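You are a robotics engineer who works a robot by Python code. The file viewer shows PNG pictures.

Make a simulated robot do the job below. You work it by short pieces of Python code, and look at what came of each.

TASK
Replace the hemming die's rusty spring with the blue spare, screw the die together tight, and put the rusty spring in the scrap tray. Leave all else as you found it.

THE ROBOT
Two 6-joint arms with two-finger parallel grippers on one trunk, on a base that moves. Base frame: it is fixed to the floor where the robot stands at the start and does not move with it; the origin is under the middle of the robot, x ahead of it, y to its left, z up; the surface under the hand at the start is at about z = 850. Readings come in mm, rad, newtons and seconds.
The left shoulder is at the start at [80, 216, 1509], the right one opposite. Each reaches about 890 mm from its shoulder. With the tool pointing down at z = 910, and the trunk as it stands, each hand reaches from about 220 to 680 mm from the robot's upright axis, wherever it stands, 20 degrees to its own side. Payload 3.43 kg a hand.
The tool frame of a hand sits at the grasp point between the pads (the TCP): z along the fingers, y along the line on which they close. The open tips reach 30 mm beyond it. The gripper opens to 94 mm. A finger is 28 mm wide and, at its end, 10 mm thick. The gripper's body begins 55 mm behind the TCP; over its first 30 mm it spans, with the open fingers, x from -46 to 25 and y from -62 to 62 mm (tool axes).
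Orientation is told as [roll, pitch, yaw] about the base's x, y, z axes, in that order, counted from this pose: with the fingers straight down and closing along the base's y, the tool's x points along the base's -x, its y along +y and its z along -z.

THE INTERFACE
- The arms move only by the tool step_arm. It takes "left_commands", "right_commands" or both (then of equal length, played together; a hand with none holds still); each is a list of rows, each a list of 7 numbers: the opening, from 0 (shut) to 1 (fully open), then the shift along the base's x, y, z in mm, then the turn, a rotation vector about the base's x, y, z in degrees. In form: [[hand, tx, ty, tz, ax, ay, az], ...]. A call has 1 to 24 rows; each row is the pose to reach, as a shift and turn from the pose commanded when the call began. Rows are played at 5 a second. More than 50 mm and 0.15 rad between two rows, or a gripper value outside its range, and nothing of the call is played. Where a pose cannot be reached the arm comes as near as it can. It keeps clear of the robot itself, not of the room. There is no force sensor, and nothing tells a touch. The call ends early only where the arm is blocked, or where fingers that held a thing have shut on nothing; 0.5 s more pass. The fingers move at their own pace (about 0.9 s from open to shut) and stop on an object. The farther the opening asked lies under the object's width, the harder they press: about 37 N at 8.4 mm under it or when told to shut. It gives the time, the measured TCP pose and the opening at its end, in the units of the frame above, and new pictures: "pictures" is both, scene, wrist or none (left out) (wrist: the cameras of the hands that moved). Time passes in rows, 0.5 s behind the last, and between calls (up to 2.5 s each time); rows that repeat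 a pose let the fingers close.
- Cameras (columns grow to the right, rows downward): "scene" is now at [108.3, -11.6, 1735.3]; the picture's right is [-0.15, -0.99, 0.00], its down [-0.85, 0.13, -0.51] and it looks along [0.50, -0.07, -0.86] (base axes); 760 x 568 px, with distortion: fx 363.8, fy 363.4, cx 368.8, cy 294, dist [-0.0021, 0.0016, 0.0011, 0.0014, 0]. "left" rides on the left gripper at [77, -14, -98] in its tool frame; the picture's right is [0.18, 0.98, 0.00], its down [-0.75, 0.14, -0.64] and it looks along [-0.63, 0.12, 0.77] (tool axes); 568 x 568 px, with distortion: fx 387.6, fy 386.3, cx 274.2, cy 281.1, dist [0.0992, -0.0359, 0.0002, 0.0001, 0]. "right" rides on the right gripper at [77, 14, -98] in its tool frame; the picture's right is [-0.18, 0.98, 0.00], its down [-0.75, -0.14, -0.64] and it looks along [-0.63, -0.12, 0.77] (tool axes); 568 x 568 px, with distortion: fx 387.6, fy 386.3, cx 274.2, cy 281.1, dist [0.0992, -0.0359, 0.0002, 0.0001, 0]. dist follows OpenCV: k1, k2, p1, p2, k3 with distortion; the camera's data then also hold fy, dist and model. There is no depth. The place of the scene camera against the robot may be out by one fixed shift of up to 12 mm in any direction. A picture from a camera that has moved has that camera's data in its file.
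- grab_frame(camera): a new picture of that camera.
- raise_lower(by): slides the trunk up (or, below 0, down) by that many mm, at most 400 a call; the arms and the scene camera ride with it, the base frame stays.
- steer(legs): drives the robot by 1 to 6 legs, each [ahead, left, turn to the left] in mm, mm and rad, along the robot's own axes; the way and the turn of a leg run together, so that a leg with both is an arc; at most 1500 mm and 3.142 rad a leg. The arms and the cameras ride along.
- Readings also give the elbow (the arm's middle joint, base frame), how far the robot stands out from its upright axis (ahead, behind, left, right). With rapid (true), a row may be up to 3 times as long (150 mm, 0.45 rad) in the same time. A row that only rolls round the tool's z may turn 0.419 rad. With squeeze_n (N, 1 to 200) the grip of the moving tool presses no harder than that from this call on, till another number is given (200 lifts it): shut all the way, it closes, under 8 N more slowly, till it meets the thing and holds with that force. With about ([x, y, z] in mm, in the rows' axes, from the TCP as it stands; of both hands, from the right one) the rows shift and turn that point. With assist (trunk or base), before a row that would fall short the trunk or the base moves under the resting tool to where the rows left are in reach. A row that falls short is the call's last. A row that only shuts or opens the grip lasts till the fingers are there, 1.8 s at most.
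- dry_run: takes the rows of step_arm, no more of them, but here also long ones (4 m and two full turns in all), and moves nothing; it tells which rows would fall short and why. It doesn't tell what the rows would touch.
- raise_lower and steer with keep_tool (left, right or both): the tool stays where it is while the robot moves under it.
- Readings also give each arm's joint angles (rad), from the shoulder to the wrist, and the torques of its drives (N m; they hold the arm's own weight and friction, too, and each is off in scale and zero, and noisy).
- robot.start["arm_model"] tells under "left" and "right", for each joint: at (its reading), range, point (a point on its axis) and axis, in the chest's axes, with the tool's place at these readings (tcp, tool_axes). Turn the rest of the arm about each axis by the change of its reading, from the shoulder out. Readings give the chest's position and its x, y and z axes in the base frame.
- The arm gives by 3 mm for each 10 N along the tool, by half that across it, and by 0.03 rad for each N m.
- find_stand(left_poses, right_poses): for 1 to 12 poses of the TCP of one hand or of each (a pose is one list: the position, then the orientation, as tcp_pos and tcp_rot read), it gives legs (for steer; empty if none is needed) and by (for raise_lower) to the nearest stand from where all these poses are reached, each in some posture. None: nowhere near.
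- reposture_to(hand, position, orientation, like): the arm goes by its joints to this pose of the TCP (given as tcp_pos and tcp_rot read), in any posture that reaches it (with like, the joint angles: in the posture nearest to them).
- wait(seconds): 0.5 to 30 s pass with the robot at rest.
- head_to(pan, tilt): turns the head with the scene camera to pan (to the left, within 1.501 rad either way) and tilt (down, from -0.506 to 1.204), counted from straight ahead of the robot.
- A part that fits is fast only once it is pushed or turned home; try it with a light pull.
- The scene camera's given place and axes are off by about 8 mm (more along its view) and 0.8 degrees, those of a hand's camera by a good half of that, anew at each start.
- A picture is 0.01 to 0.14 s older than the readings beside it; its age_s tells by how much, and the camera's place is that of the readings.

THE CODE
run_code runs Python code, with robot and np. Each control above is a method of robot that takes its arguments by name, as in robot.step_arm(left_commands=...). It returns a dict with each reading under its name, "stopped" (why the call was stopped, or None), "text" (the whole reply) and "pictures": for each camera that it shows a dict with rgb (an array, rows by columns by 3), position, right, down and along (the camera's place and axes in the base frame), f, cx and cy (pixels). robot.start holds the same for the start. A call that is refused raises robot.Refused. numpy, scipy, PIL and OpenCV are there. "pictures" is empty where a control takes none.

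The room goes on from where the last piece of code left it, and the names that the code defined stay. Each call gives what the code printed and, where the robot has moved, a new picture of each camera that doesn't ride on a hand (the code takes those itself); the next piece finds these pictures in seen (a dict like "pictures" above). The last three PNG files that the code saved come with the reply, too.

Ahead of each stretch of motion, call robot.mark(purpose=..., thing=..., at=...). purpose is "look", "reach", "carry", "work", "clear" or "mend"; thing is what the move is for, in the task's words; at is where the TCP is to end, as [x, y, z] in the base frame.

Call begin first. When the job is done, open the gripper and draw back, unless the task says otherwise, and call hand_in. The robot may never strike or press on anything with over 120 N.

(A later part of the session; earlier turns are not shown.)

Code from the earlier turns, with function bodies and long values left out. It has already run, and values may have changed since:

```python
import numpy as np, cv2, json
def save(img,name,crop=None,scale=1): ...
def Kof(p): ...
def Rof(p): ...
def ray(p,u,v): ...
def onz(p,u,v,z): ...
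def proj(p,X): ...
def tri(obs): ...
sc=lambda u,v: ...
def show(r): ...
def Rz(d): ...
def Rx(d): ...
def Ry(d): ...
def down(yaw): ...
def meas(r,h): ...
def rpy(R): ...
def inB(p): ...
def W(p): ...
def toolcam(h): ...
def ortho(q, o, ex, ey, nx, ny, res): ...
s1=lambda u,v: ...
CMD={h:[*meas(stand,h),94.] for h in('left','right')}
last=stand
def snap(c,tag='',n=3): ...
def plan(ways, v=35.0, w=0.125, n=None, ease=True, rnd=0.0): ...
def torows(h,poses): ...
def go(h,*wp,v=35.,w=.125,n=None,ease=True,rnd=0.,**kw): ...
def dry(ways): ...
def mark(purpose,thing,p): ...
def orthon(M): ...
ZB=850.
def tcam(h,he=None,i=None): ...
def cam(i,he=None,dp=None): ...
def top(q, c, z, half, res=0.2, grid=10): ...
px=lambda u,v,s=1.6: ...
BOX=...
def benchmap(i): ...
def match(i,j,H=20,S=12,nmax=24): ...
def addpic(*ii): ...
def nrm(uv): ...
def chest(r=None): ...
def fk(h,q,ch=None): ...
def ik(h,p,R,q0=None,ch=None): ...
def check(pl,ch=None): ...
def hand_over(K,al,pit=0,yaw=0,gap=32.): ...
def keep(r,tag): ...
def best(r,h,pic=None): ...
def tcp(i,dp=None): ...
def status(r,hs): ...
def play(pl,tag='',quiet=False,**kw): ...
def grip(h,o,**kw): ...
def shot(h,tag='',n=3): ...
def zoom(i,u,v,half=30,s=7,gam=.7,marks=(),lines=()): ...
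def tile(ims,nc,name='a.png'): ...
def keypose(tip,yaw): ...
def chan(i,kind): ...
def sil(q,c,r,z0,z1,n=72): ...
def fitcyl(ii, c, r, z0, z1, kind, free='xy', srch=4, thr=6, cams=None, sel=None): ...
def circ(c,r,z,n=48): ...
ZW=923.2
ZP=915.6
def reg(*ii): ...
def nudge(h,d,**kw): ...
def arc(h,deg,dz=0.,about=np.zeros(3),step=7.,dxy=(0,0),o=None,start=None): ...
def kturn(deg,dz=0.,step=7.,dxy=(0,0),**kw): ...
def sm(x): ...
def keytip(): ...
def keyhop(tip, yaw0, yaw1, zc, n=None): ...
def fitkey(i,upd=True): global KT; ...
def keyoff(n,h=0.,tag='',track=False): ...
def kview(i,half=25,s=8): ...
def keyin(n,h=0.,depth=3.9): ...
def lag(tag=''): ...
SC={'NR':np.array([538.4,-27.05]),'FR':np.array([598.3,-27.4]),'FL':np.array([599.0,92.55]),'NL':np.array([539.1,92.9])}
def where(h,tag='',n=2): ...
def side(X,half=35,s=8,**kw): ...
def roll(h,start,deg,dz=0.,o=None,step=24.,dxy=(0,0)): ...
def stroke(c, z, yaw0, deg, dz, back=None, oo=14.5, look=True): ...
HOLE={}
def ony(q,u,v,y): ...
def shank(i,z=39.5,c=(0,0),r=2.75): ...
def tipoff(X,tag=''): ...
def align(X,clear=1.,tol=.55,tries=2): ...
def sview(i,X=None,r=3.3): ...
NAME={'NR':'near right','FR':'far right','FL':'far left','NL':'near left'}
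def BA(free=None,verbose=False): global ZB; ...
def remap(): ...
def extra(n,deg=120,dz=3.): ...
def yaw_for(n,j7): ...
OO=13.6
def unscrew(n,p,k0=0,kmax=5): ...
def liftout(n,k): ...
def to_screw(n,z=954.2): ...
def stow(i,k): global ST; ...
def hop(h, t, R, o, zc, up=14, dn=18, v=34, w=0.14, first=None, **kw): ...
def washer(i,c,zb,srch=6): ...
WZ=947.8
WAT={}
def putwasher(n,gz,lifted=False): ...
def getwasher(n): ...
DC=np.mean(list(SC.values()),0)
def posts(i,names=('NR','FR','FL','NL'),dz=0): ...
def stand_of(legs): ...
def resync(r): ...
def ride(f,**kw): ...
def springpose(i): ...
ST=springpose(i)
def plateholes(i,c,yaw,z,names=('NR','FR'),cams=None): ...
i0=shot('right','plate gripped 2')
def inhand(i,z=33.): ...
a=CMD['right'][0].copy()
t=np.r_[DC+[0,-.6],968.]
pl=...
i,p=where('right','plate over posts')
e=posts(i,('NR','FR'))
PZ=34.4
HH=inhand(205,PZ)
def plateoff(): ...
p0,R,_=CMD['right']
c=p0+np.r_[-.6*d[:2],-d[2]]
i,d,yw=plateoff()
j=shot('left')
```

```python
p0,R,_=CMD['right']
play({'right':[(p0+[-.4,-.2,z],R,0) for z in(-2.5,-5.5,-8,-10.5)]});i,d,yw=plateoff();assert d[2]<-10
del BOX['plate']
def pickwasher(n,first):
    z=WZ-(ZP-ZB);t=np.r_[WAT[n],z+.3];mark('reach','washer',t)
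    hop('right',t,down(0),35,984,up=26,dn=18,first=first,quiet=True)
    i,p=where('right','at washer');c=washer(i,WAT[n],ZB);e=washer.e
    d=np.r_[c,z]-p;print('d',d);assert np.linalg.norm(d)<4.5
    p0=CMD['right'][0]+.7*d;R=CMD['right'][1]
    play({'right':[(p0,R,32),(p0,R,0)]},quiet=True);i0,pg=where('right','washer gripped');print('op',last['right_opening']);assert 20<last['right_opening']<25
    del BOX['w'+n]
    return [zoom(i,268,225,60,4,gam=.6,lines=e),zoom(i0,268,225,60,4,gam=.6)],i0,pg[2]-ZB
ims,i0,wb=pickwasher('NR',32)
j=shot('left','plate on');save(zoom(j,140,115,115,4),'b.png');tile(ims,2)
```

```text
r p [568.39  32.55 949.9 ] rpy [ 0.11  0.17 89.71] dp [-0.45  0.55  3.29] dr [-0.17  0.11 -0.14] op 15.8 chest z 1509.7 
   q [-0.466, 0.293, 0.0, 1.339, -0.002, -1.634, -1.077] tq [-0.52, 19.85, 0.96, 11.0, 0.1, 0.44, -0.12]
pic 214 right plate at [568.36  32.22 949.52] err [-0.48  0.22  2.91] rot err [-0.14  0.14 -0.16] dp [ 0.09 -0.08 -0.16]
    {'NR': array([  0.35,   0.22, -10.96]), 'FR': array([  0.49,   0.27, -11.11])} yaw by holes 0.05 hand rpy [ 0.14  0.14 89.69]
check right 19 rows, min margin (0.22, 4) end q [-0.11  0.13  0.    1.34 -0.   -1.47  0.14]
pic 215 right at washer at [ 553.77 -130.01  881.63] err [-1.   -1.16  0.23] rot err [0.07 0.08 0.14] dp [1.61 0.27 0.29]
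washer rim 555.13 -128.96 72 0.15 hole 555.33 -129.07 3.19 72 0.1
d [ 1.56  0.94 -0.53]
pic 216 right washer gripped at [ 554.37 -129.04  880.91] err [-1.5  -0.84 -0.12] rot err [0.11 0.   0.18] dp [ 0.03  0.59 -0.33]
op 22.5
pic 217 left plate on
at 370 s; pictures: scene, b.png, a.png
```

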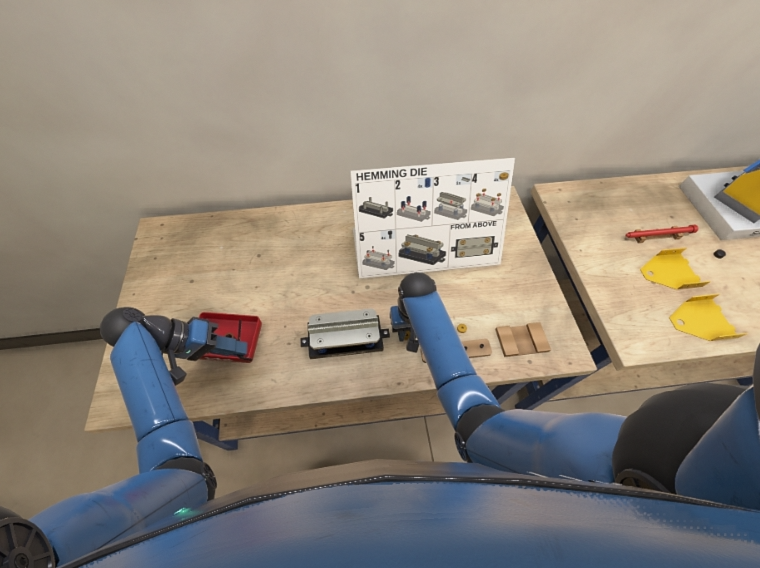

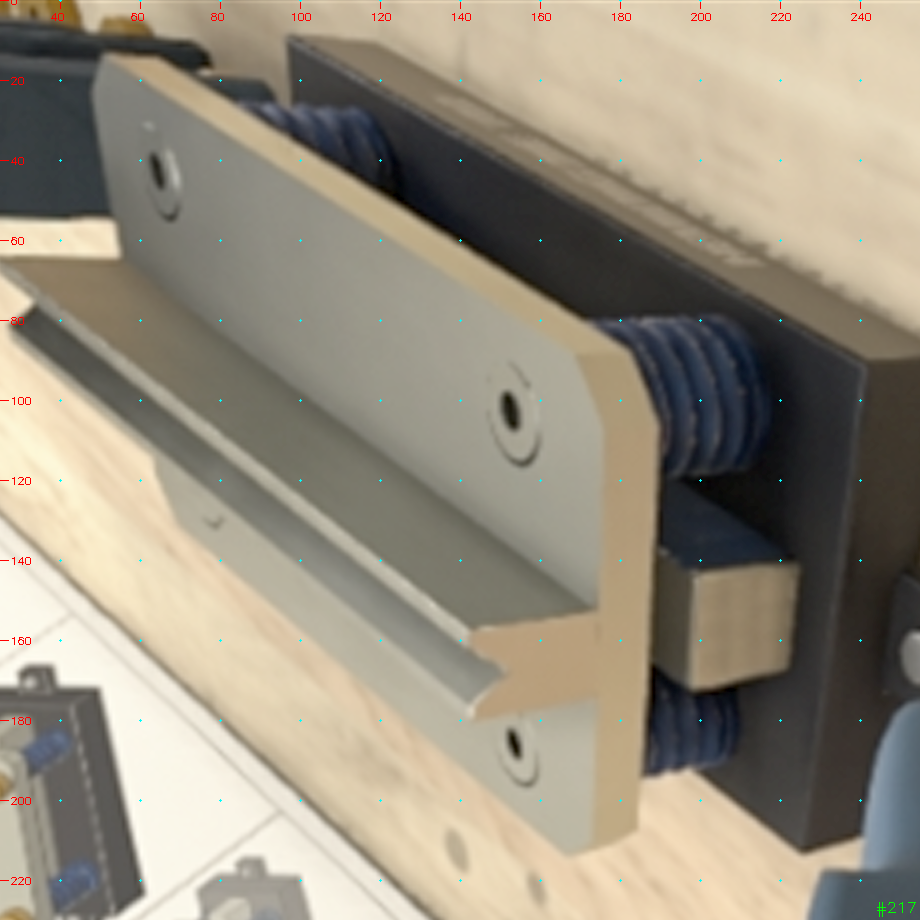

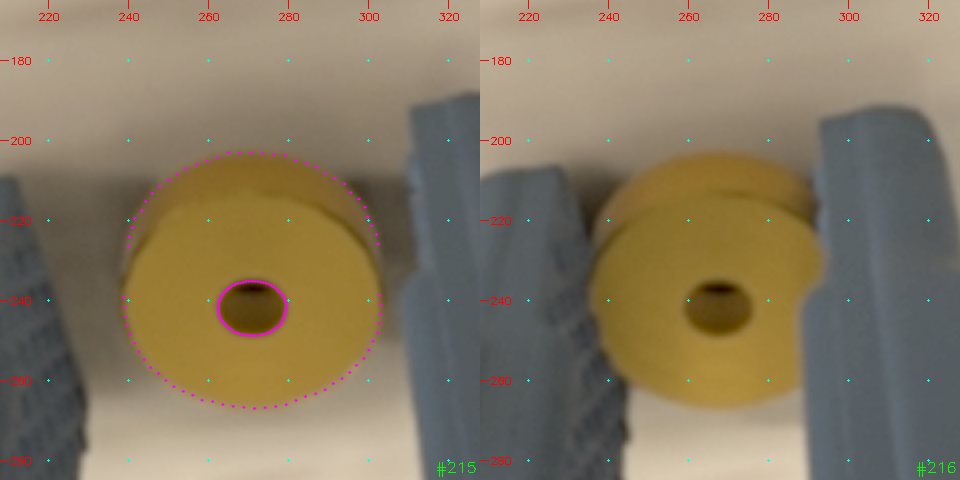

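```python
PC={}
for n,ii in dict(NR=[157,170,171,172,206,214],FR=[170,171,172,206,214],NL=[182,183,184,200,201],FL=[182,201]).items():
    v=[]
    for i in ii:
        f=fitcyl(i,SC[n],3,ZP,ZP,'dark','xyr',4,thr=3);v.append([f['x'],f['y']])
    PC[n]=np.mean(v,0);print(n,PC[n],(np.array(v)-PC[n]).round(2).tolist())
def placewasher(n,i0,wb):
    global ST
    f=fitcyl(i0,(0,0),3.15,wb-7.5,wb-7.5,'dark','xyr',6,thr=3,cams=[tcam('right')]);print('in hand',f);ST=np.array([f['x'],f['y'],wb])
    X=np.r_[PC[n],ZP];R=down(0);t=X+[0,0,2.]-R@ST-WB;mark('carry','washer onto the '+NAME[n]+' post',X-R@ST)
    hop('right',t,R,0,984,up=16,dn=24,quiet=True)
    i,d=tipoff(X);ii=[i]
    for _ in range(2):
        if np.hypot(*d[:2])<.5: break
        nudge('right',np.r_[-.8*d[:2],.6-d[2]],n=1,quiet=True);i,d=tipoff(X);ii.append(i)
    nudge('right',np.r_[-.6*d[:2],-.6-d[2]],n=1,quiet=True)
    for k in range(4):
        i,d=tipoff(X);ii.append(i);c=washer(i,PC[n],ZP+max(0,d[2]-.15));e=c-PC[n];print('washer off',e)
        if np.hypot(*e)<.35 or k==3: break
        nudge('right',np.r_[-.9*e,0],n=1,quiet=True)
    return [zoom(i,268,225,60,4,gam=.6) for i in(ii[0],ii[-1])]
CMD['right'][0]=CMD['right'][0]+[-1,-.5,0];WB=np.array([0,.7,0])
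ims=placewasher('NR',i0,wb)
grip('right',35,quiet=True);i,p=where('right','washer released');print(washer(i,PC['NR'],ZP)-PC['NR'])
tile(ims+[zoom(i,268,225,60,4,gam=.6,lines=washer.e)],3)
```

```text
NR [537.79 -27.21] [[-0.15, 0.05], [0.18, -0.08], [-0.03, 0.02], [-0.01, 0.01], [-0.1, 0.01], [0.11, -0.02]]
FR [597.6  -27.46] [[0.1, -0.08], [-0.12, 0.02], [-0.04, 0.01], [0.02, 0.04], [0.04, -0.01]]
NL [538.1   92.92] [[0.17, -0.0], [-0.1, -0.02], [-0.07, -0.02], [-0.12, 0.01], [0.12, 0.05]]
FL [598.1   92.68] [[0.01, -0.08], [-0.01, 0.08]]
in hand {'x': -0.92, 'y': -0.26, 'r': 3.2, 'b': 24.51, 't': 24.51, 'h': 0.0, 'n': 72, 'med': 0.08}
check right 11 rows, min margin (0.21, 4) end q [-0.37  0.14  0.    1.55  0.   -1.68  0.39]
pic 218 right  at [536.73 -27.32 949.68] err [-0.14  0.33  0.07] rot err [0.06 0.07 0.17] dp [0.03 0.24 0.7 ]
   tip-target [-0.18 -0.33  2.07]
pic 219 right  at [536.93 -26.57 947.82] err [-0.04  0.88  0.88] rot err [0.09 0.02 0.19] dp [-0.68  0.23 -0.31]
   tip-target [0.05 0.43 0.2 ]
washer rim 537.74 -26.69 51 0.31 hole 537.95 -26.81 3.07 72 0.0
washer off [0.16 0.4 ]
pic 220 right  at [536.95 -26.91 947.41] err [0.12 0.9  0.47] rot err [0.12 0.02 0.17] dp [-0.56  0.31 -0.4 ]
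   tip-target [ 0.08  0.11 -0.2 ]
washer rim 537.55 -26.96 49 0.27 hole 537.74 -27.09 3.07 72 0.05
washer off [-0.05  0.12]
pic 221 right washer released at [536.86 -27.83 947.12] err [ 0.02 -0.02  0.18] rot err [0.1  0.04 0.17] dp [ 0.13 -0.05 -0.06]
washer rim 537.4 -27.84 57 0.18 hole 537.57 -27.89 3.07 72 0.09
[-0.22 -0.68]
at 374 s; pictures: scene, a.png
```

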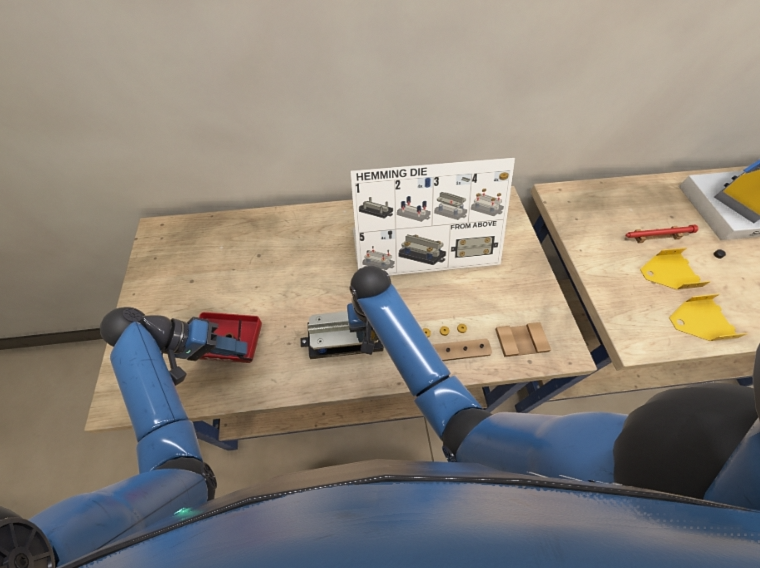

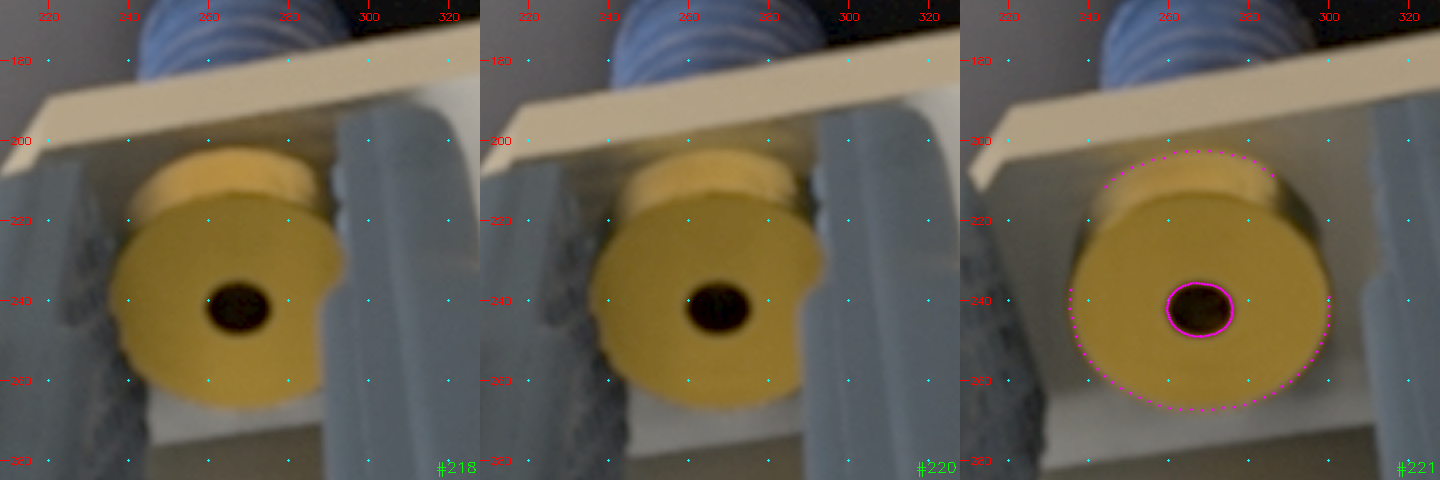

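```python
WC={'NR':washer(i,PC['NR'],ZP)}
def placewasher(n,i0,wb):
    global ST
    f=fitcyl(i0,(0,0),3.15,wb-7.5,wb-7.5,'dark','xyr',6,thr=3,cams=[tcam('right')]);print('in hand',f['x'],f['y'],f['r']);ST=np.array([f['x'],f['y'],wb])
    X=np.r_[PC[n],ZP];R=down(0);t=X+[0,0,2.5]-R@ST-WB;mark('carry','washer onto the '+NAME[n]+' post',X-R@ST)
    hop('right',t,R,0,984,up=16,dn=24,quiet=True)
    i,d=tipoff(X);p0,R,_=CMD['right']
    play({'right':[(p0+np.r_[-.85*d[:2],z-d[2]],R,0) for z in(.8,-.6)]},quiet=True)
    for k in range(3):
        i,d=tipoff(X);c=washer(i,PC[n],ZP+max(0,d[2]-.15));e=c-PC[n];print('washer off',e)
        if (np.hypot(*e)<.7 and d[2]<.7) or k==2: break
        nudge('right',np.r_[-.8*e,-max(0,d[2])],n=1,quiet=True)
    grip('right',35,quiet=True);i,p=where('right','washer released');WC[n]=washer(i,PC[n],ZP);print('==',n,WC[n]-PC[n])
    return [zoom(i,268,225,60,4,gam=.6,lines=washer.e)]
WB=np.array([0,.4,-.3]);ims=[]
for n in('FR','NL','FL'):
    m,i0,wb=pickwasher(n,None);ims+=[m[1]]+placewasher(n,i0,wb)
tile(ims,2)
j=shot('left','washers on');save(zoom(j,140,115,115,4),'b.png')
```

```text
washer rim 537.4 -27.84 57 0.18 hole 537.57 -27.89 3.07 72 0.09
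check right 13 rows, min margin (0.21, 4) end q [ 0.02  0.12  0.    1.35  0.   -1.47  0.01]
pic 222 right at washer at [ 555.03 -180.15  881.08] err [-0.68  0.11 -0.32] rot err [0.07 0.11 0.12] dp [-0.09  0.33 -0.53]
washer rim 555.33 -180.51 72 0.15 hole 555.57 -180.59 3.2 72 0.09
d [ 0.54 -0.44  0.02]
pic 223 right washer gripped at [ 555.69 -180.48  881.14] err [-0.4   0.08 -0.28] rot err [0.   0.06 0.13] dp [-0.02 -0.04 -0.95]
op 23.5
in hand -0.22 -0.27 3.21
check right 13 rows, min margin (0.22, 4) end q [-0.32  0.3   0.    1.33  0.   -1.63  0.34]
pic 224 right  at [597.95 -27.31 950.66] err [0.57 0.28 0.02] rot err [0.05 0.12 0.21] dp [-0.43  0.68 -0.07]
   tip-target [ 0.51 -0.09  2.82]
pic 225 right  at [597.1  -27.48 947.44] err [0.16 0.04 0.22] rot err [0.05 0.08 0.21] dp [-0.21  0.45 -0.21]
   tip-target [-0.32 -0.26 -0.4 ]
washer rim 596.41 -27.74 34 0.38 hole 597.0 -27.68 3.08 72 0.03
washer off [-0.6  -0.22]
pic 226 right washer released at [597.54 -28.67 946.86] err [ 0.6  -1.16 -0.36] rot err [0.09 0.06 0.22] dp [ 0.36 -0.16 -0.11]
washer rim 596.88 -28.39 44 0.33 hole 597.41 -28.48 3.09 72 0.09
== FR [-0.19 -1.02]
check right 14 rows, min margin (0.22, 4) end q [ 0.14  0.13  0.    1.34  0.   -1.47 -0.12]
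pic 227 right at washer at [ 556.25 -230.7   881.4 ] err [0.53 0.41 0.  ] rot err [0.05 0.04 0.19] dp [ 0.16 -0.14  0.35]
washer rim 555.71 -230.86 72 0.19 hole 555.92 -230.94 3.22 72 0.1
d [-0.33 -0.24 -0.3 ]
pic 228 right washer gripped at [ 555.92 -230.41  880.54] err [ 0.44  0.87 -0.65] rot err [-0.04  0.04  0.15] dp [-0.46  0.06  0.06]
op 23.9
in hand -0.08 -0.24 3.24
check right 17 rows, min margin (0.21, 4) end q [-0.61  0.31  0.    1.31  0.   -1.62  0.63]
pic 229 right  at [538.07  93.97 950.6 ] err [0.05 1.21 0.56] rot err [0.05 0.06 0.21] dp [0.51 0.11 0.27]
   tip-target [0.02 0.84 3.36]
pic 230 right  at [537.54  92.8  946.54] err [-0.47  0.74  0.46] rot err [-0.    0.05  0.17] dp [ 0.61  0.28 -0.32]
   tip-target [-0.51 -0.37 -0.7 ]
washer rim 536.96 92.67 50 0.22 hole 537.18 92.63 3.06 72 0.05
washer off [-0.92 -0.29]
pic 231 right  at [537.56  92.8  946.56] err [-1.18  0.51  0.48] rot err [0.05 0.13 0.25] dp [ 0.22  0.66 -0.29]
   tip-target [-0.53 -0.34 -0.68]
washer rim 536.98 92.69 49 0.14 hole 537.18 92.67 3.07 72 0.01
washer off [-0.92 -0.25]
pic 232 right  at [537.97  92.8  946.76] err [-1.51  0.31  0.67] rot err [0.03 0.19 0.25] dp [-0.09  1.14 -0.26]
   tip-target [-0.15 -0.34 -0.49]
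washer rim 537.5 92.68 50 0.18 hole 537.7 92.62 3.07 72 0.01
washer off [-0.4 -0.3]
pic 233 right washer released at [538.96  92.73 945.71] err [-0.52  0.24 -0.38] rot err [0.01 0.21 0.28] dp [ 0.53  0.7  -0.64]
washer rim 538.23 92.78 62 0.2 hole 538.38 92.72 3.08 72 0.1
== NL [ 0.28 -0.2 ]
check right 18 rows, min margin (0.2, 4) end q [ 0.26  0.16  0.    1.3   0.   -1.46 -0.24]
pic 234 right at washer at [ 556.37 -280.87  881.61] err [-0.52 -0.9   0.21] rot err [0.02 0.14 0.24] dp [ 0.79 -0.29 -0.45]
washer rim 556.9 -279.29 72 0.18 hole 557.09 -279.4 3.22 72 0.0
d [ 0.72  1.47 -0.51]
pic 235 right washer gripped at [ 557.27 -279.86  881.16] err [-0.13 -0.91  0.12] rot err [0.03 0.16 0.26] dp [0.04 0.29 0.09]
op 23.9
in hand 0.13 -0.29 3.24
check right 18 rows, min margin (0.22, 4) end q [-0.54  0.48  0.    1.05  0.   -1.53  0.56]
pic 236 right  at [598.44  92.98 949.22] err [ 0.22  0.41 -1.44] rot err [-0.02  0.18  0.21] dp [ 0.22  0.46 -0.29]
   tip-target [0.12 0.   1.36]
pic 237 right  at [598.14  92.61 948.88] err [0.02 0.04 0.18] rot err [0.01 0.16 0.24] dp [ 0.57  1.08 -0.3 ]
   tip-target [-0.18 -0.36  1.02]
washer rim 597.53 92.26 37 0.32 hole 598.11 92.29 3.07 72 0.02
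washer off [ 0.01 -0.39]
pic 238 right  at [598.38  92.03 947.66] err [ 0.27 -0.85 -0.02] rot err [0.04 0.15 0.23] dp [0.11 0.78 0.06]
   tip-target [ 0.07 -0.92 -0.2 ]
washer rim 597.47 91.75 34 0.25 hole 598.13 91.79 3.07 72 0.09
washer off [ 0.03 -0.89]
pic 239 right  at [598.63  92.82 947.69] err [ 0.55 -0.77  0.01] rot err [-0.02  0.18  0.21] dp [ 0.08  0.08 -0.76]
   tip-target [ 0.31 -0.16 -0.17]
washer rim 597.79 92.42 35 0.34 hole 598.36 92.54 3.07 72 0.01
washer off [ 0.26 -0.14]
pic 240 right washer released at [599.05  93.47 947.58] err [ 0.97 -0.12 -0.1 ] rot err [-0.01  0.19  0.22] dp [ 0.28  0.55 -0.44]
washer rim 597.9 93.24 46 0.33 hole 598.5 93.17 3.1 72 0.1
== FL [0.4  0.49]
pic 241 left washers on
at 404 s; pictures: scene, a.png, b.png
```

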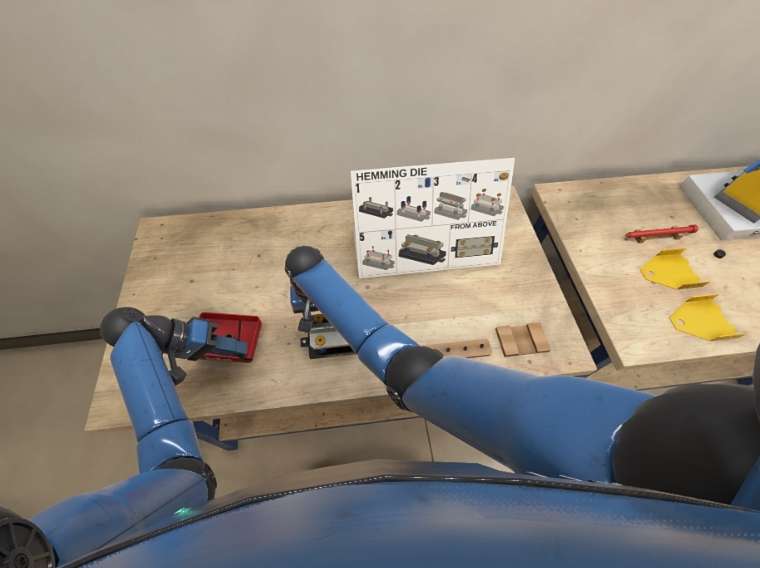

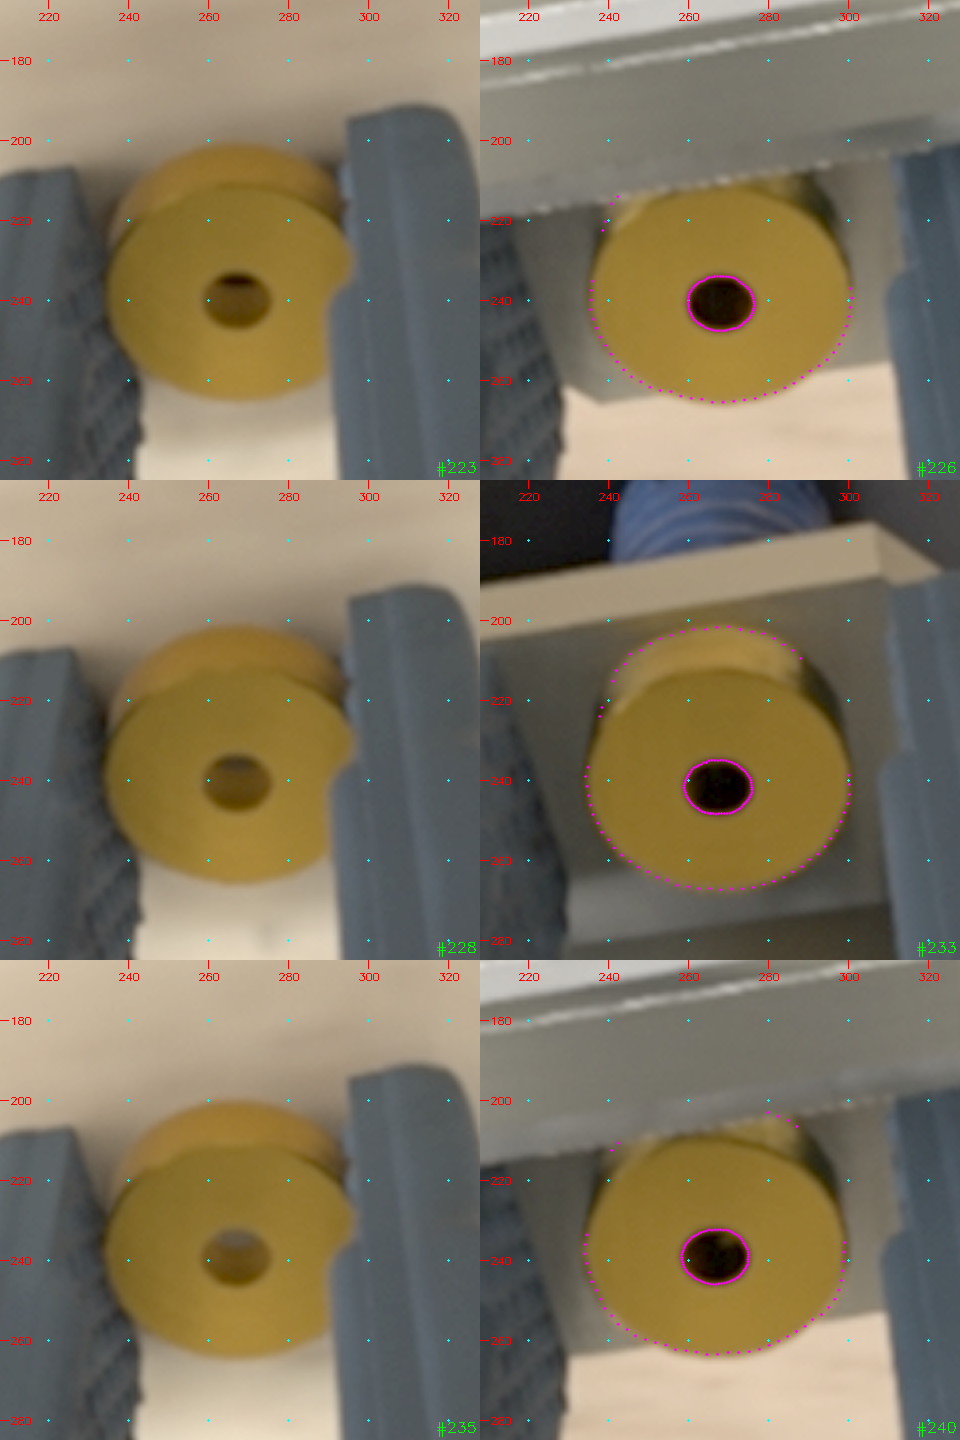

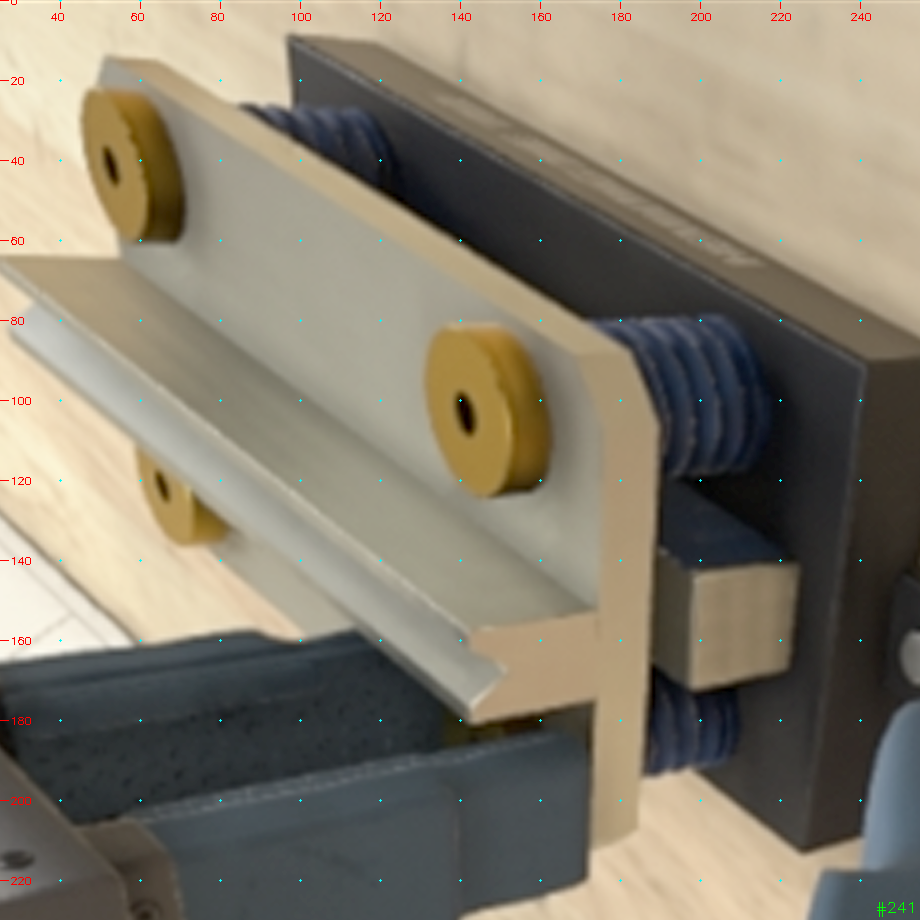

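```python
def headfit(i,c,zt,cams=None,srch=6,sgn=1):
    f=fitcyl(i,c,4.8,zt-5.5*sgn,zt,'dark','xy',srch,thr=3,cams=cams);return np.array([f['x'],f['y']]),f
def pickscrew(k,n,first=None):
    t=np.r_[HOLE[k],906.];mark('reach',NAME[n]+' screw in the strip',np.r_[HOLE[k],892.5])
    a,Ra,oa=CMD['right'];y0=rpy(Ra)[2];o1=oa if first is None else first
    m=lambda s,z:np.r_[(a+(t-a)*s)[:2],z];yy=lambda s:down(y0+(135-y0)*s)
    pre=([(a,Ra,first)] if first else [])+[(a+[0,0,6],Ra,o1),(np.r_[a[:2],975],Ra,o1)]
    sv=CMD['right'];CMD['right']=list(pre[-1])
    pl=plan({'right':[(m(.08,986),yy(.12),15),(m(.4,986),yy(.45),15),(m(.75,984),yy(.78),15),(t+[0,0,12],yy(1),15)]},v=34,w=.38,rnd=.5);CMD['right']=sv
    pl['right']=pre+pl['right']+[(t+[0,0,3],yy(1),15),(t,yy(1),15)];assert check(pl);play(pl,rapid=True,quiet=True)
    i,p=where('right','over screw');c,f=headfit(i,HOLE[k],868.5);print('head',c-HOLE[k],f['n'],f['med']);ims=[zoom(i,266,222,36,5,gam=.6,lines=fitcyl.edges)]
    d=np.r_[c,892.6]-p;assert np.hypot(*d[:2])<4;p0,R,_=CMD['right']
    play({'right':[(p0+d*[.9,.9,s],R,15) for s in(.3,.8,1)]},quiet=True)
    i,p=where('right','at screw');d=np.r_[c,892.6]-p;print('d',d);assert abs(d).max()<2.5;p0=CMD['right'][0]+.6*d
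    play({'right':[(p0,R,15),(p0,R,0)]},quiet=True);i0,pg=where('right','screw gripped');print('op',last['right_opening']);assert 7<last['right_opening']<10
    mark('carry',NAME[n]+' screw',np.r_[PC[n],958])
    play({'right':[(p0+[0,0,z],R,0) for z in(4,13,26,36)]},quiet=True);i=shot('right','screw up')
    global ST,HT
    HT=pg[2]-868.5;ST=shank(i,HT+17.5);e=fitcyl.edges;pR,RR=tcp(i0);print('head in tool',RR.T@(np.r_[c,868.5]-pR))
    return ims+[zoom(i0,266,222,36,5,gam=.6),zoom(i,266,222,36,5,gam=.5,lines=e+[proj(tcam('right'),circ(ST,4.8,HT,16))])]
ims=pickscrew(1,'NR');tile(ims,3)
```

```text
check right 15 rows, min margin (0.2, 4) end q [ 0.02 -0.05  0.    1.63  0.   -1.58 -2.35]
pic 242 right over screw at [ 497.05 -181.06  906.04] err [0.03 0.01 0.04] rot err [ 0.13  0.07 -0.19] dp [-0.16  0.13  0.09]
head [ 0.86 -0.61] 63 0.21
pic 243 right at screw at [ 498.32 -181.37  891.15] err [ 0.55  0.26 -1.41] rot err [0.09 0.12 0.27] dp [-0.21  0.43  0.35]
d [-0.44 -0.31  1.45]
pic 244 right screw gripped at [ 497.63 -181.17  891.94] err [ 0.13  0.65 -1.49] rot err [0.12 0.09 0.26] dp [-0.2   0.37 -0.2 ]
op 8.5
pic 245 right screw up
shank {'x': 0.2, 'y': -0.16, 'r': 2.75, 'b': 40.94, 't': 28.0, 'h': 0.0, 'n': 22, 'med': 0.01}
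head in tool [ 0.59  0.2  23.44]
at 410 s; pictures: scene, a.png
```

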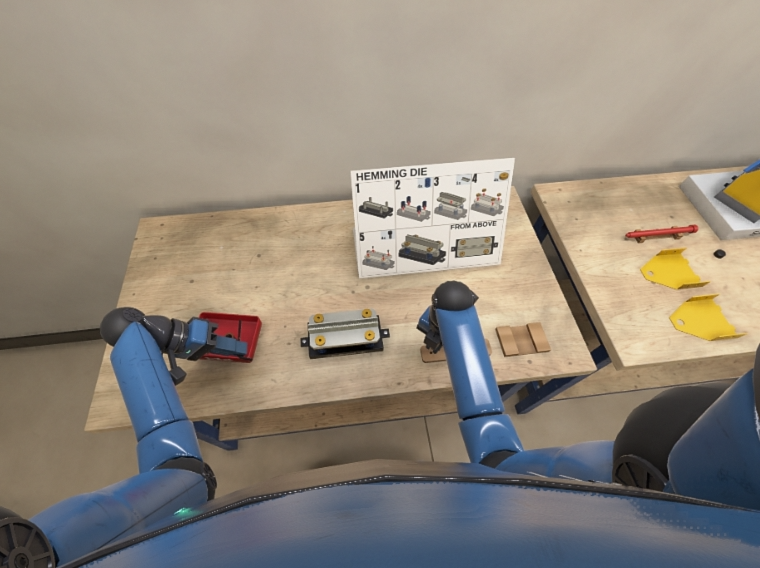

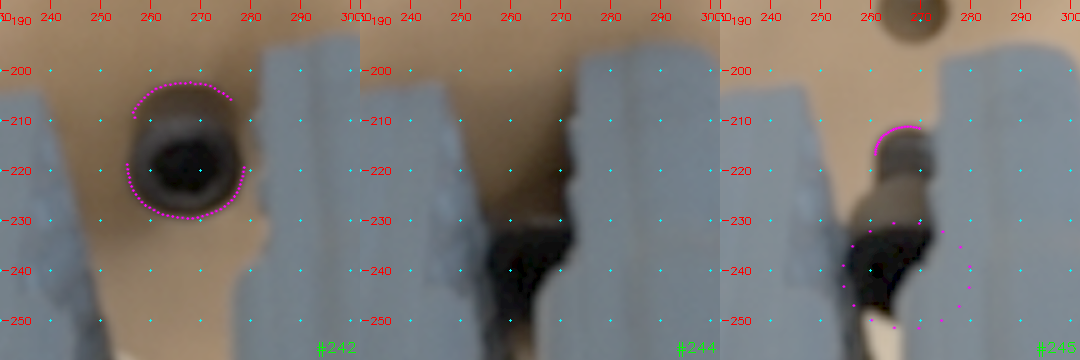

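```python
Y1={n:yaw_for(n,-2.975) for n in SC};print(Y1)
ST=shank(245,41.3)
def overwasher(n):
    X=np.r_[WC[n],ZW];R=down(Y1[n]);t=X+[0,0,3]-R@ST;a=CMD['right'][0]
    m=lambda s,z:np.r_[(a+(t-a)*s)[:2],z];s1=min(.8,max(.2,(-100-a[1])/(t[1]-a[1])))
    pl=plan({'right':[(m(s1,988),down(135+(Y1[n]-135)*s1*.9),0),(m(.95,988),down(Y1[n]-3),0),(t+[0,0,12],R,0)]},v=32,w=.14,rnd=.5)
    pl['right']+=[(t+[0,0,5],R,0),(t+[0,0,1.2],R,0),(t,R,0)];assert check(pl);play(pl,quiet=True)
    ii,d=align(X,clear=1.,tol=.5,tries=3);return ii,d,X
ii,d,X=overwasher('NR')
tile([sview(i,X,3.07) for i in ii]+[side([*SC['NR'],927],30,6)],4)
```

```text
{'NR': 193.08602356244288, 'FR': 190.18513277504712, 'FL': 202.81365459820168, 'NL': 206.7958543104707}
shank {'x': -0.0, 'y': -0.21, 'r': 2.75, 'b': 41.3, 't': 28.0, 'h': 0.0, 'n': 22, 'med': 0.01}
check right 12 rows, min margin (0.02, 5) end q [-0.37  0.14  0.    1.6   0.   -1.74 -2.98]
pic 246 right  at [538.06 -28.31 967.  ] err [ 0.44 -0.21 -0.5 ] rot err [ 0.29  0.24 -0.18] dp [ 0.11  0.14 -0.14]
   tip-target [ 0.27 -0.    2.5 ]
pic 247 left
at 413 s; pictures: scene, a.png
```

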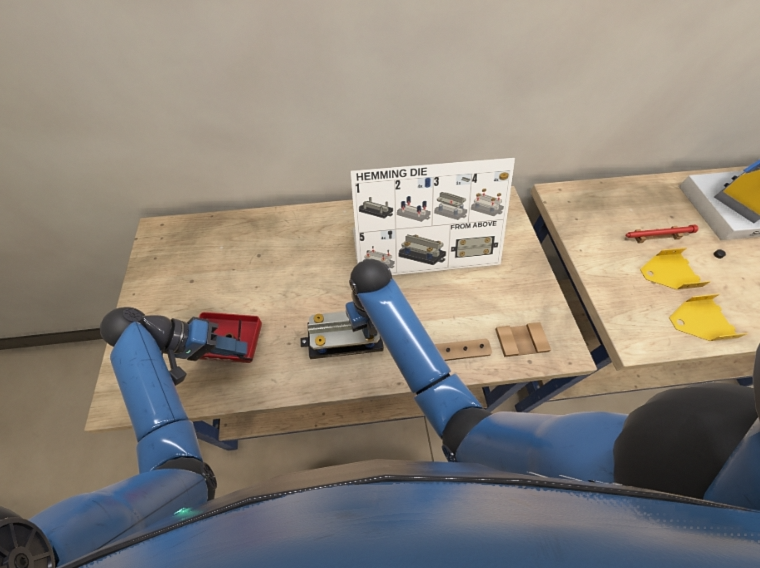

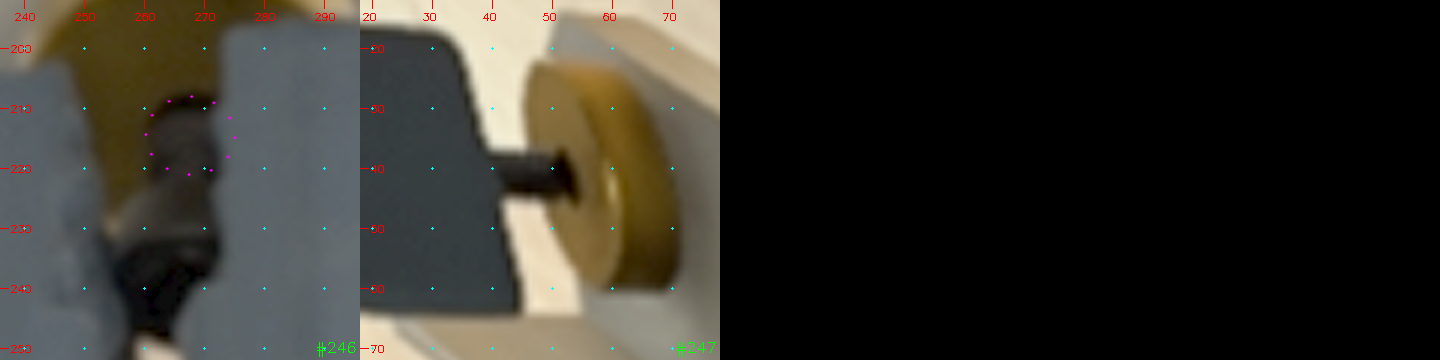

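```python
def through(n,d,X):
    p0,R,_=CMD['right'];c=p0+np.r_[-.6*d[:2],-d[2]];sh=np.r_[PC[n]-WC[n],0]
    play({'right':[(c+[0,0,.4],R,0),(c+[0,0,-2],R,0),(c+sh*.8+[0,0,-4.5],R,0)]},quiet=True)
    X2=np.r_[PC[n],ZP];i,d=tipoff(X2);ii=[i]
    if d[2]>5.6: return ii,d
    if np.hypot(*d[:2])>.55:
        nudge('right',np.r_[-.8*d[:2],1.2-d[2]],n=1,quiet=True);i,d=tipoff(X2);ii.append(i)
    p0,R,_=CMD['right'];c=p0+np.r_[-.6*d[:2],-d[2]]
    play({'right':[(c+[0,0,z],R,0) for z in(.5,-2.2)]});i,d=tipoff(X2);ii.append(i)
    return ii,d
ii,d=through('NR',d,X)
tile([sview(i,X,3.07) for i in ii]+[side([*SC['NR'],927],30,6)],4)
```

```text
pic 248 right  at [537.31 -28.39 960.35] err [-0.32 -0.84 -0.15] rot err [ 0.21  0.21 -0.2 ] dp [-0.59  0.02  0.61]
   tip-target [-0.68 -0.82  3.45]
pic 249 right  at [537.85 -27.53 959.07] err [-0.32 -0.64  0.83] rot err [ 0.12  0.23 -0.19] dp [0.43 0.44 1.1 ]
   tip-target [-0.15 -0.03  2.17]
r p [537.42 -27.72 957.77] rpy [  -0.11   -0.05 -167.14] dp [-0.84 -0.84  3.9 ] dr [ 0.09  0.07 -0.23] op 8.5 chest z 1508.1 
   q [-0.368, 0.145, 0.0, 1.562, 0.002, -1.709, -2.974] tq [-1.58, 8.63, 0.31, 3.09, 0.43, 0.73, 0.07]
pic 250 right  at [537.82 -27.45 957.91] err [-0.45 -0.57  4.04] rot err [ 0.09  0.12 -0.23] dp [0.39 0.4  0.53]
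   tip-target [-0.11  0.03  1.01]
pic 251 left
at 415 s; pictures: scene, a.png
```

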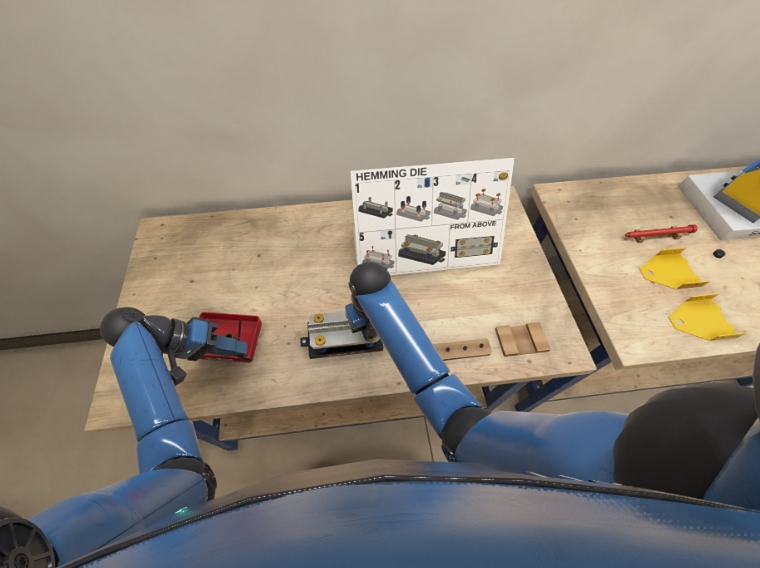

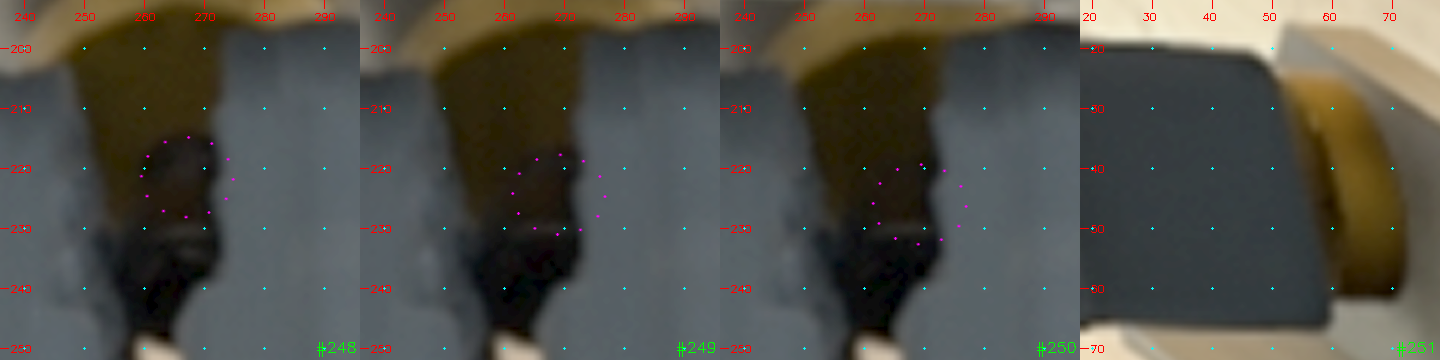

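```python
SW=341.
st=tuple(CMD['right']);mark('work','screw in the near right screw',st[0])
play({'right':roll('right',st,-SW,.3,step=18)},rapid=True);i,pa=where('right','first turn')
nudge('right',[0,0,pa[2]-CMD['right'][0][2]+2.5],n=2);j,pb=where('right','pull')
tile([sview(i),sview(j),side([*SC['NR'],927],30,6)],3)
```

```text
r p [537.56 -27.29 958.3 ] rpy [   0.01    0.21 -147.49] dp [-0.7  -0.41  4.13] dr [ 0.1  -0.18  0.42] op 8.4 chest z 1510.0 
   q [-0.368, 0.14, 0.0, 1.567, 0.002, -1.705, 2.967] tq [-0.85, 9.13, 0.32, 4.85, -0.01, 0.55, 0.04]
pic 252 right first turn at [538.42 -27.64 957.05] err [ 0.16 -0.77  2.88] rot err [ 0.19 -0.04  0.87] dp [ 0.93 -0.33 -0.82]
r p [537.38 -27.25 957.57] rpy [   0.04    0.14 -147.57] dp [-0.89 -0.37 -1.98] dr [ 0.04 -0.14  0.35] op 8.4 chest z 1507.4 
   q [-0.37, 0.138, 0.0, 1.573, 0.0, -1.709, 2.969] tq [-1.13, 14.81, 0.81, 8.73, 0.4, 0.18, 0.01]
pic 253 right pull at [537.73 -27.43 956.99] err [-0.54 -0.55 -2.56] rot err [ 0.06 -0.08  0.36] dp [ 0.32 -0.19 -0.45]
pic 254 left
at 420 s; pictures: scene, a.png
```

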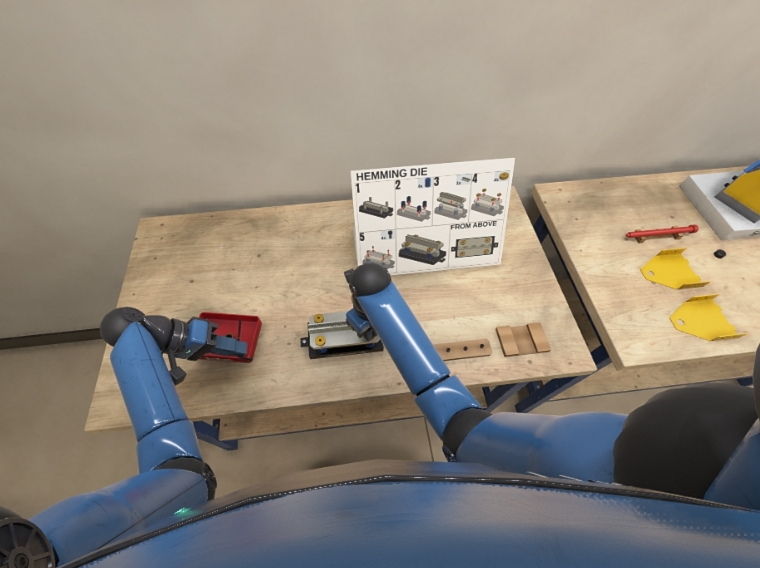

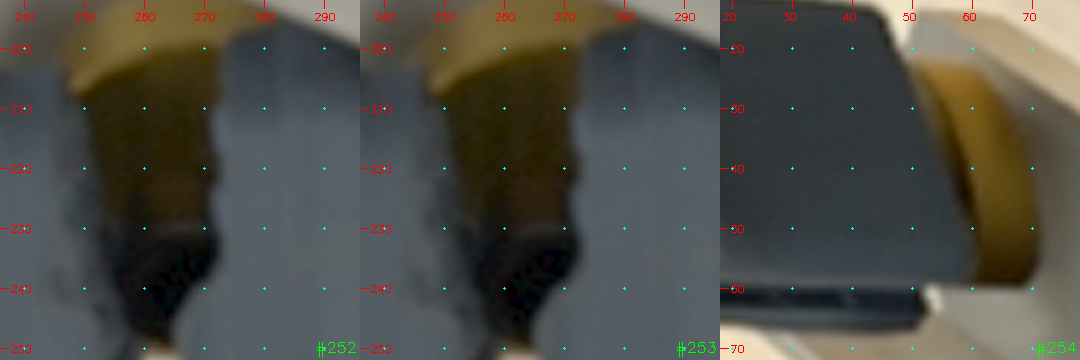

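```python
def spinin(n,zerr,ks=(1,2,3,4)):
    ii=[];away=.4 if n[0]=='F' else -.4;ZS={1:957.3,2:956.5,3:955.8,4:955.3}
    for k in ks:
        z=ZS[k];c=np.r_[CMD['right'][0][:2],z-zerr];R=CMD['right'][1];mark('work','screw in the '+NAME[n]+' screw',c)
        pre=[(c,R,0)] if abs(c[2]-CMD['right'][0][2])>1.5 else []
        play({'right':pre+[(c if pre else CMD['right'][0],R,OO)]+roll('right',(c,R,OO),SW)},rapid=True,quiet=True)
        i,p=where('right','open');ii.append(i);off=p-np.r_[PC[n]+[away,0],z];print('   off',off);assert np.linalg.norm(off)<3.5
        c=CMD['right'][0]-off*.45;zerr=z-c[2];R=CMD['right'][1];st=(c,R,0)
        play({'right':[(c,R,OO),st]+roll('right',st,-SW,-1.1)},rapid=True,quiet=True)
        i,pb=where('right','turned');print(k,'   sink',(pb[2]-z).round(2),'op',last['right_opening'],'tq',last['right_joint torques']);assert 7<last['right_opening']<10
    return ii+[i]
ii=spinin('NR',0.)
tile([zoom(i,268,235,42,5,gam=.5) for i in ii]+[side([*SC['NR'],927],35,6)],3)
```

```text
bench px rms 0.34 132
pic 255 right open at [536.7  -27.19 956.61] err [-1.57 -0.31 -0.69] rot err [-0.22  0.02 -0.38] dp [-0.88  0.85 -0.74]
   off [-0.69  0.02 -0.69]
pic 256 right turned at [539.83 -27.59 956.39] err [ 1.26 -0.7  -0.12] rot err [0.41 0.23 0.49] dp [ 1.65 -0.37  0.23]
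1    sink -0.91 op 9.0 tq [-0.09, 9.3, 0.46, 6.01, -0.62, 0.15, 0.06]
pic 257 right open at [538.34 -27.86 956.27] err [-0.24 -0.97 -0.54] rot err [0.17 0.14 0.11] dp [-0.73 -0.05  0.31]
   off [ 0.95 -0.65 -0.23]
pic 258 right turned at [538.45 -27.11 955.17] err [ 0.3  -0.52 -0.64] rot err [ 0.18 -0.03  0.1 ] dp [0.14 0.11 0.38]
2    sink -1.33 op 8.2 tq [-0.54, 12.67, 0.65, 8.01, 0.3, -0.17, -0.07]
pic 259 right open at [537.34 -26.36 955.18] err [-0.81  0.23 -1.03] rot err [ 0.    0.22 -0.02] dp [ 0.53 -0.06  0.3 ]
   off [-0.05  0.85 -0.62]
pic 260 right turned at [538.69 -27.75 954.6 ] err [ 0.52 -0.77 -0.79] rot err [-0.03  0.53  0.44] dp [ 1.15 -0.56  0.34]
3    sink -1.2 op 8.4 tq [0.26, 14.13, 0.38, 8.08, -0.25, 0.6, 0.07]
pic 261 right open at [537.07 -26.68 956.16] err [-1.11  0.3   0.17] rot err [-0.24  0.03 -0.08] dp [-0.19 -0.22 -0.64]
   off [-0.32  0.53  0.86]
pic 262 right turned at [539.46 -27.83 955.31] err [ 1.14 -0.61  0.8 ] rot err [0.23 0.34 0.58] dp [ 2.25 -0.54  0.22]
4    sink 0.01 op 8.8 tq [0.74, 11.23, 0.77, 6.15, -0.7, 0.36, 0.0]
pic 263 left
at 454 s; pictures: scene, a.png
```

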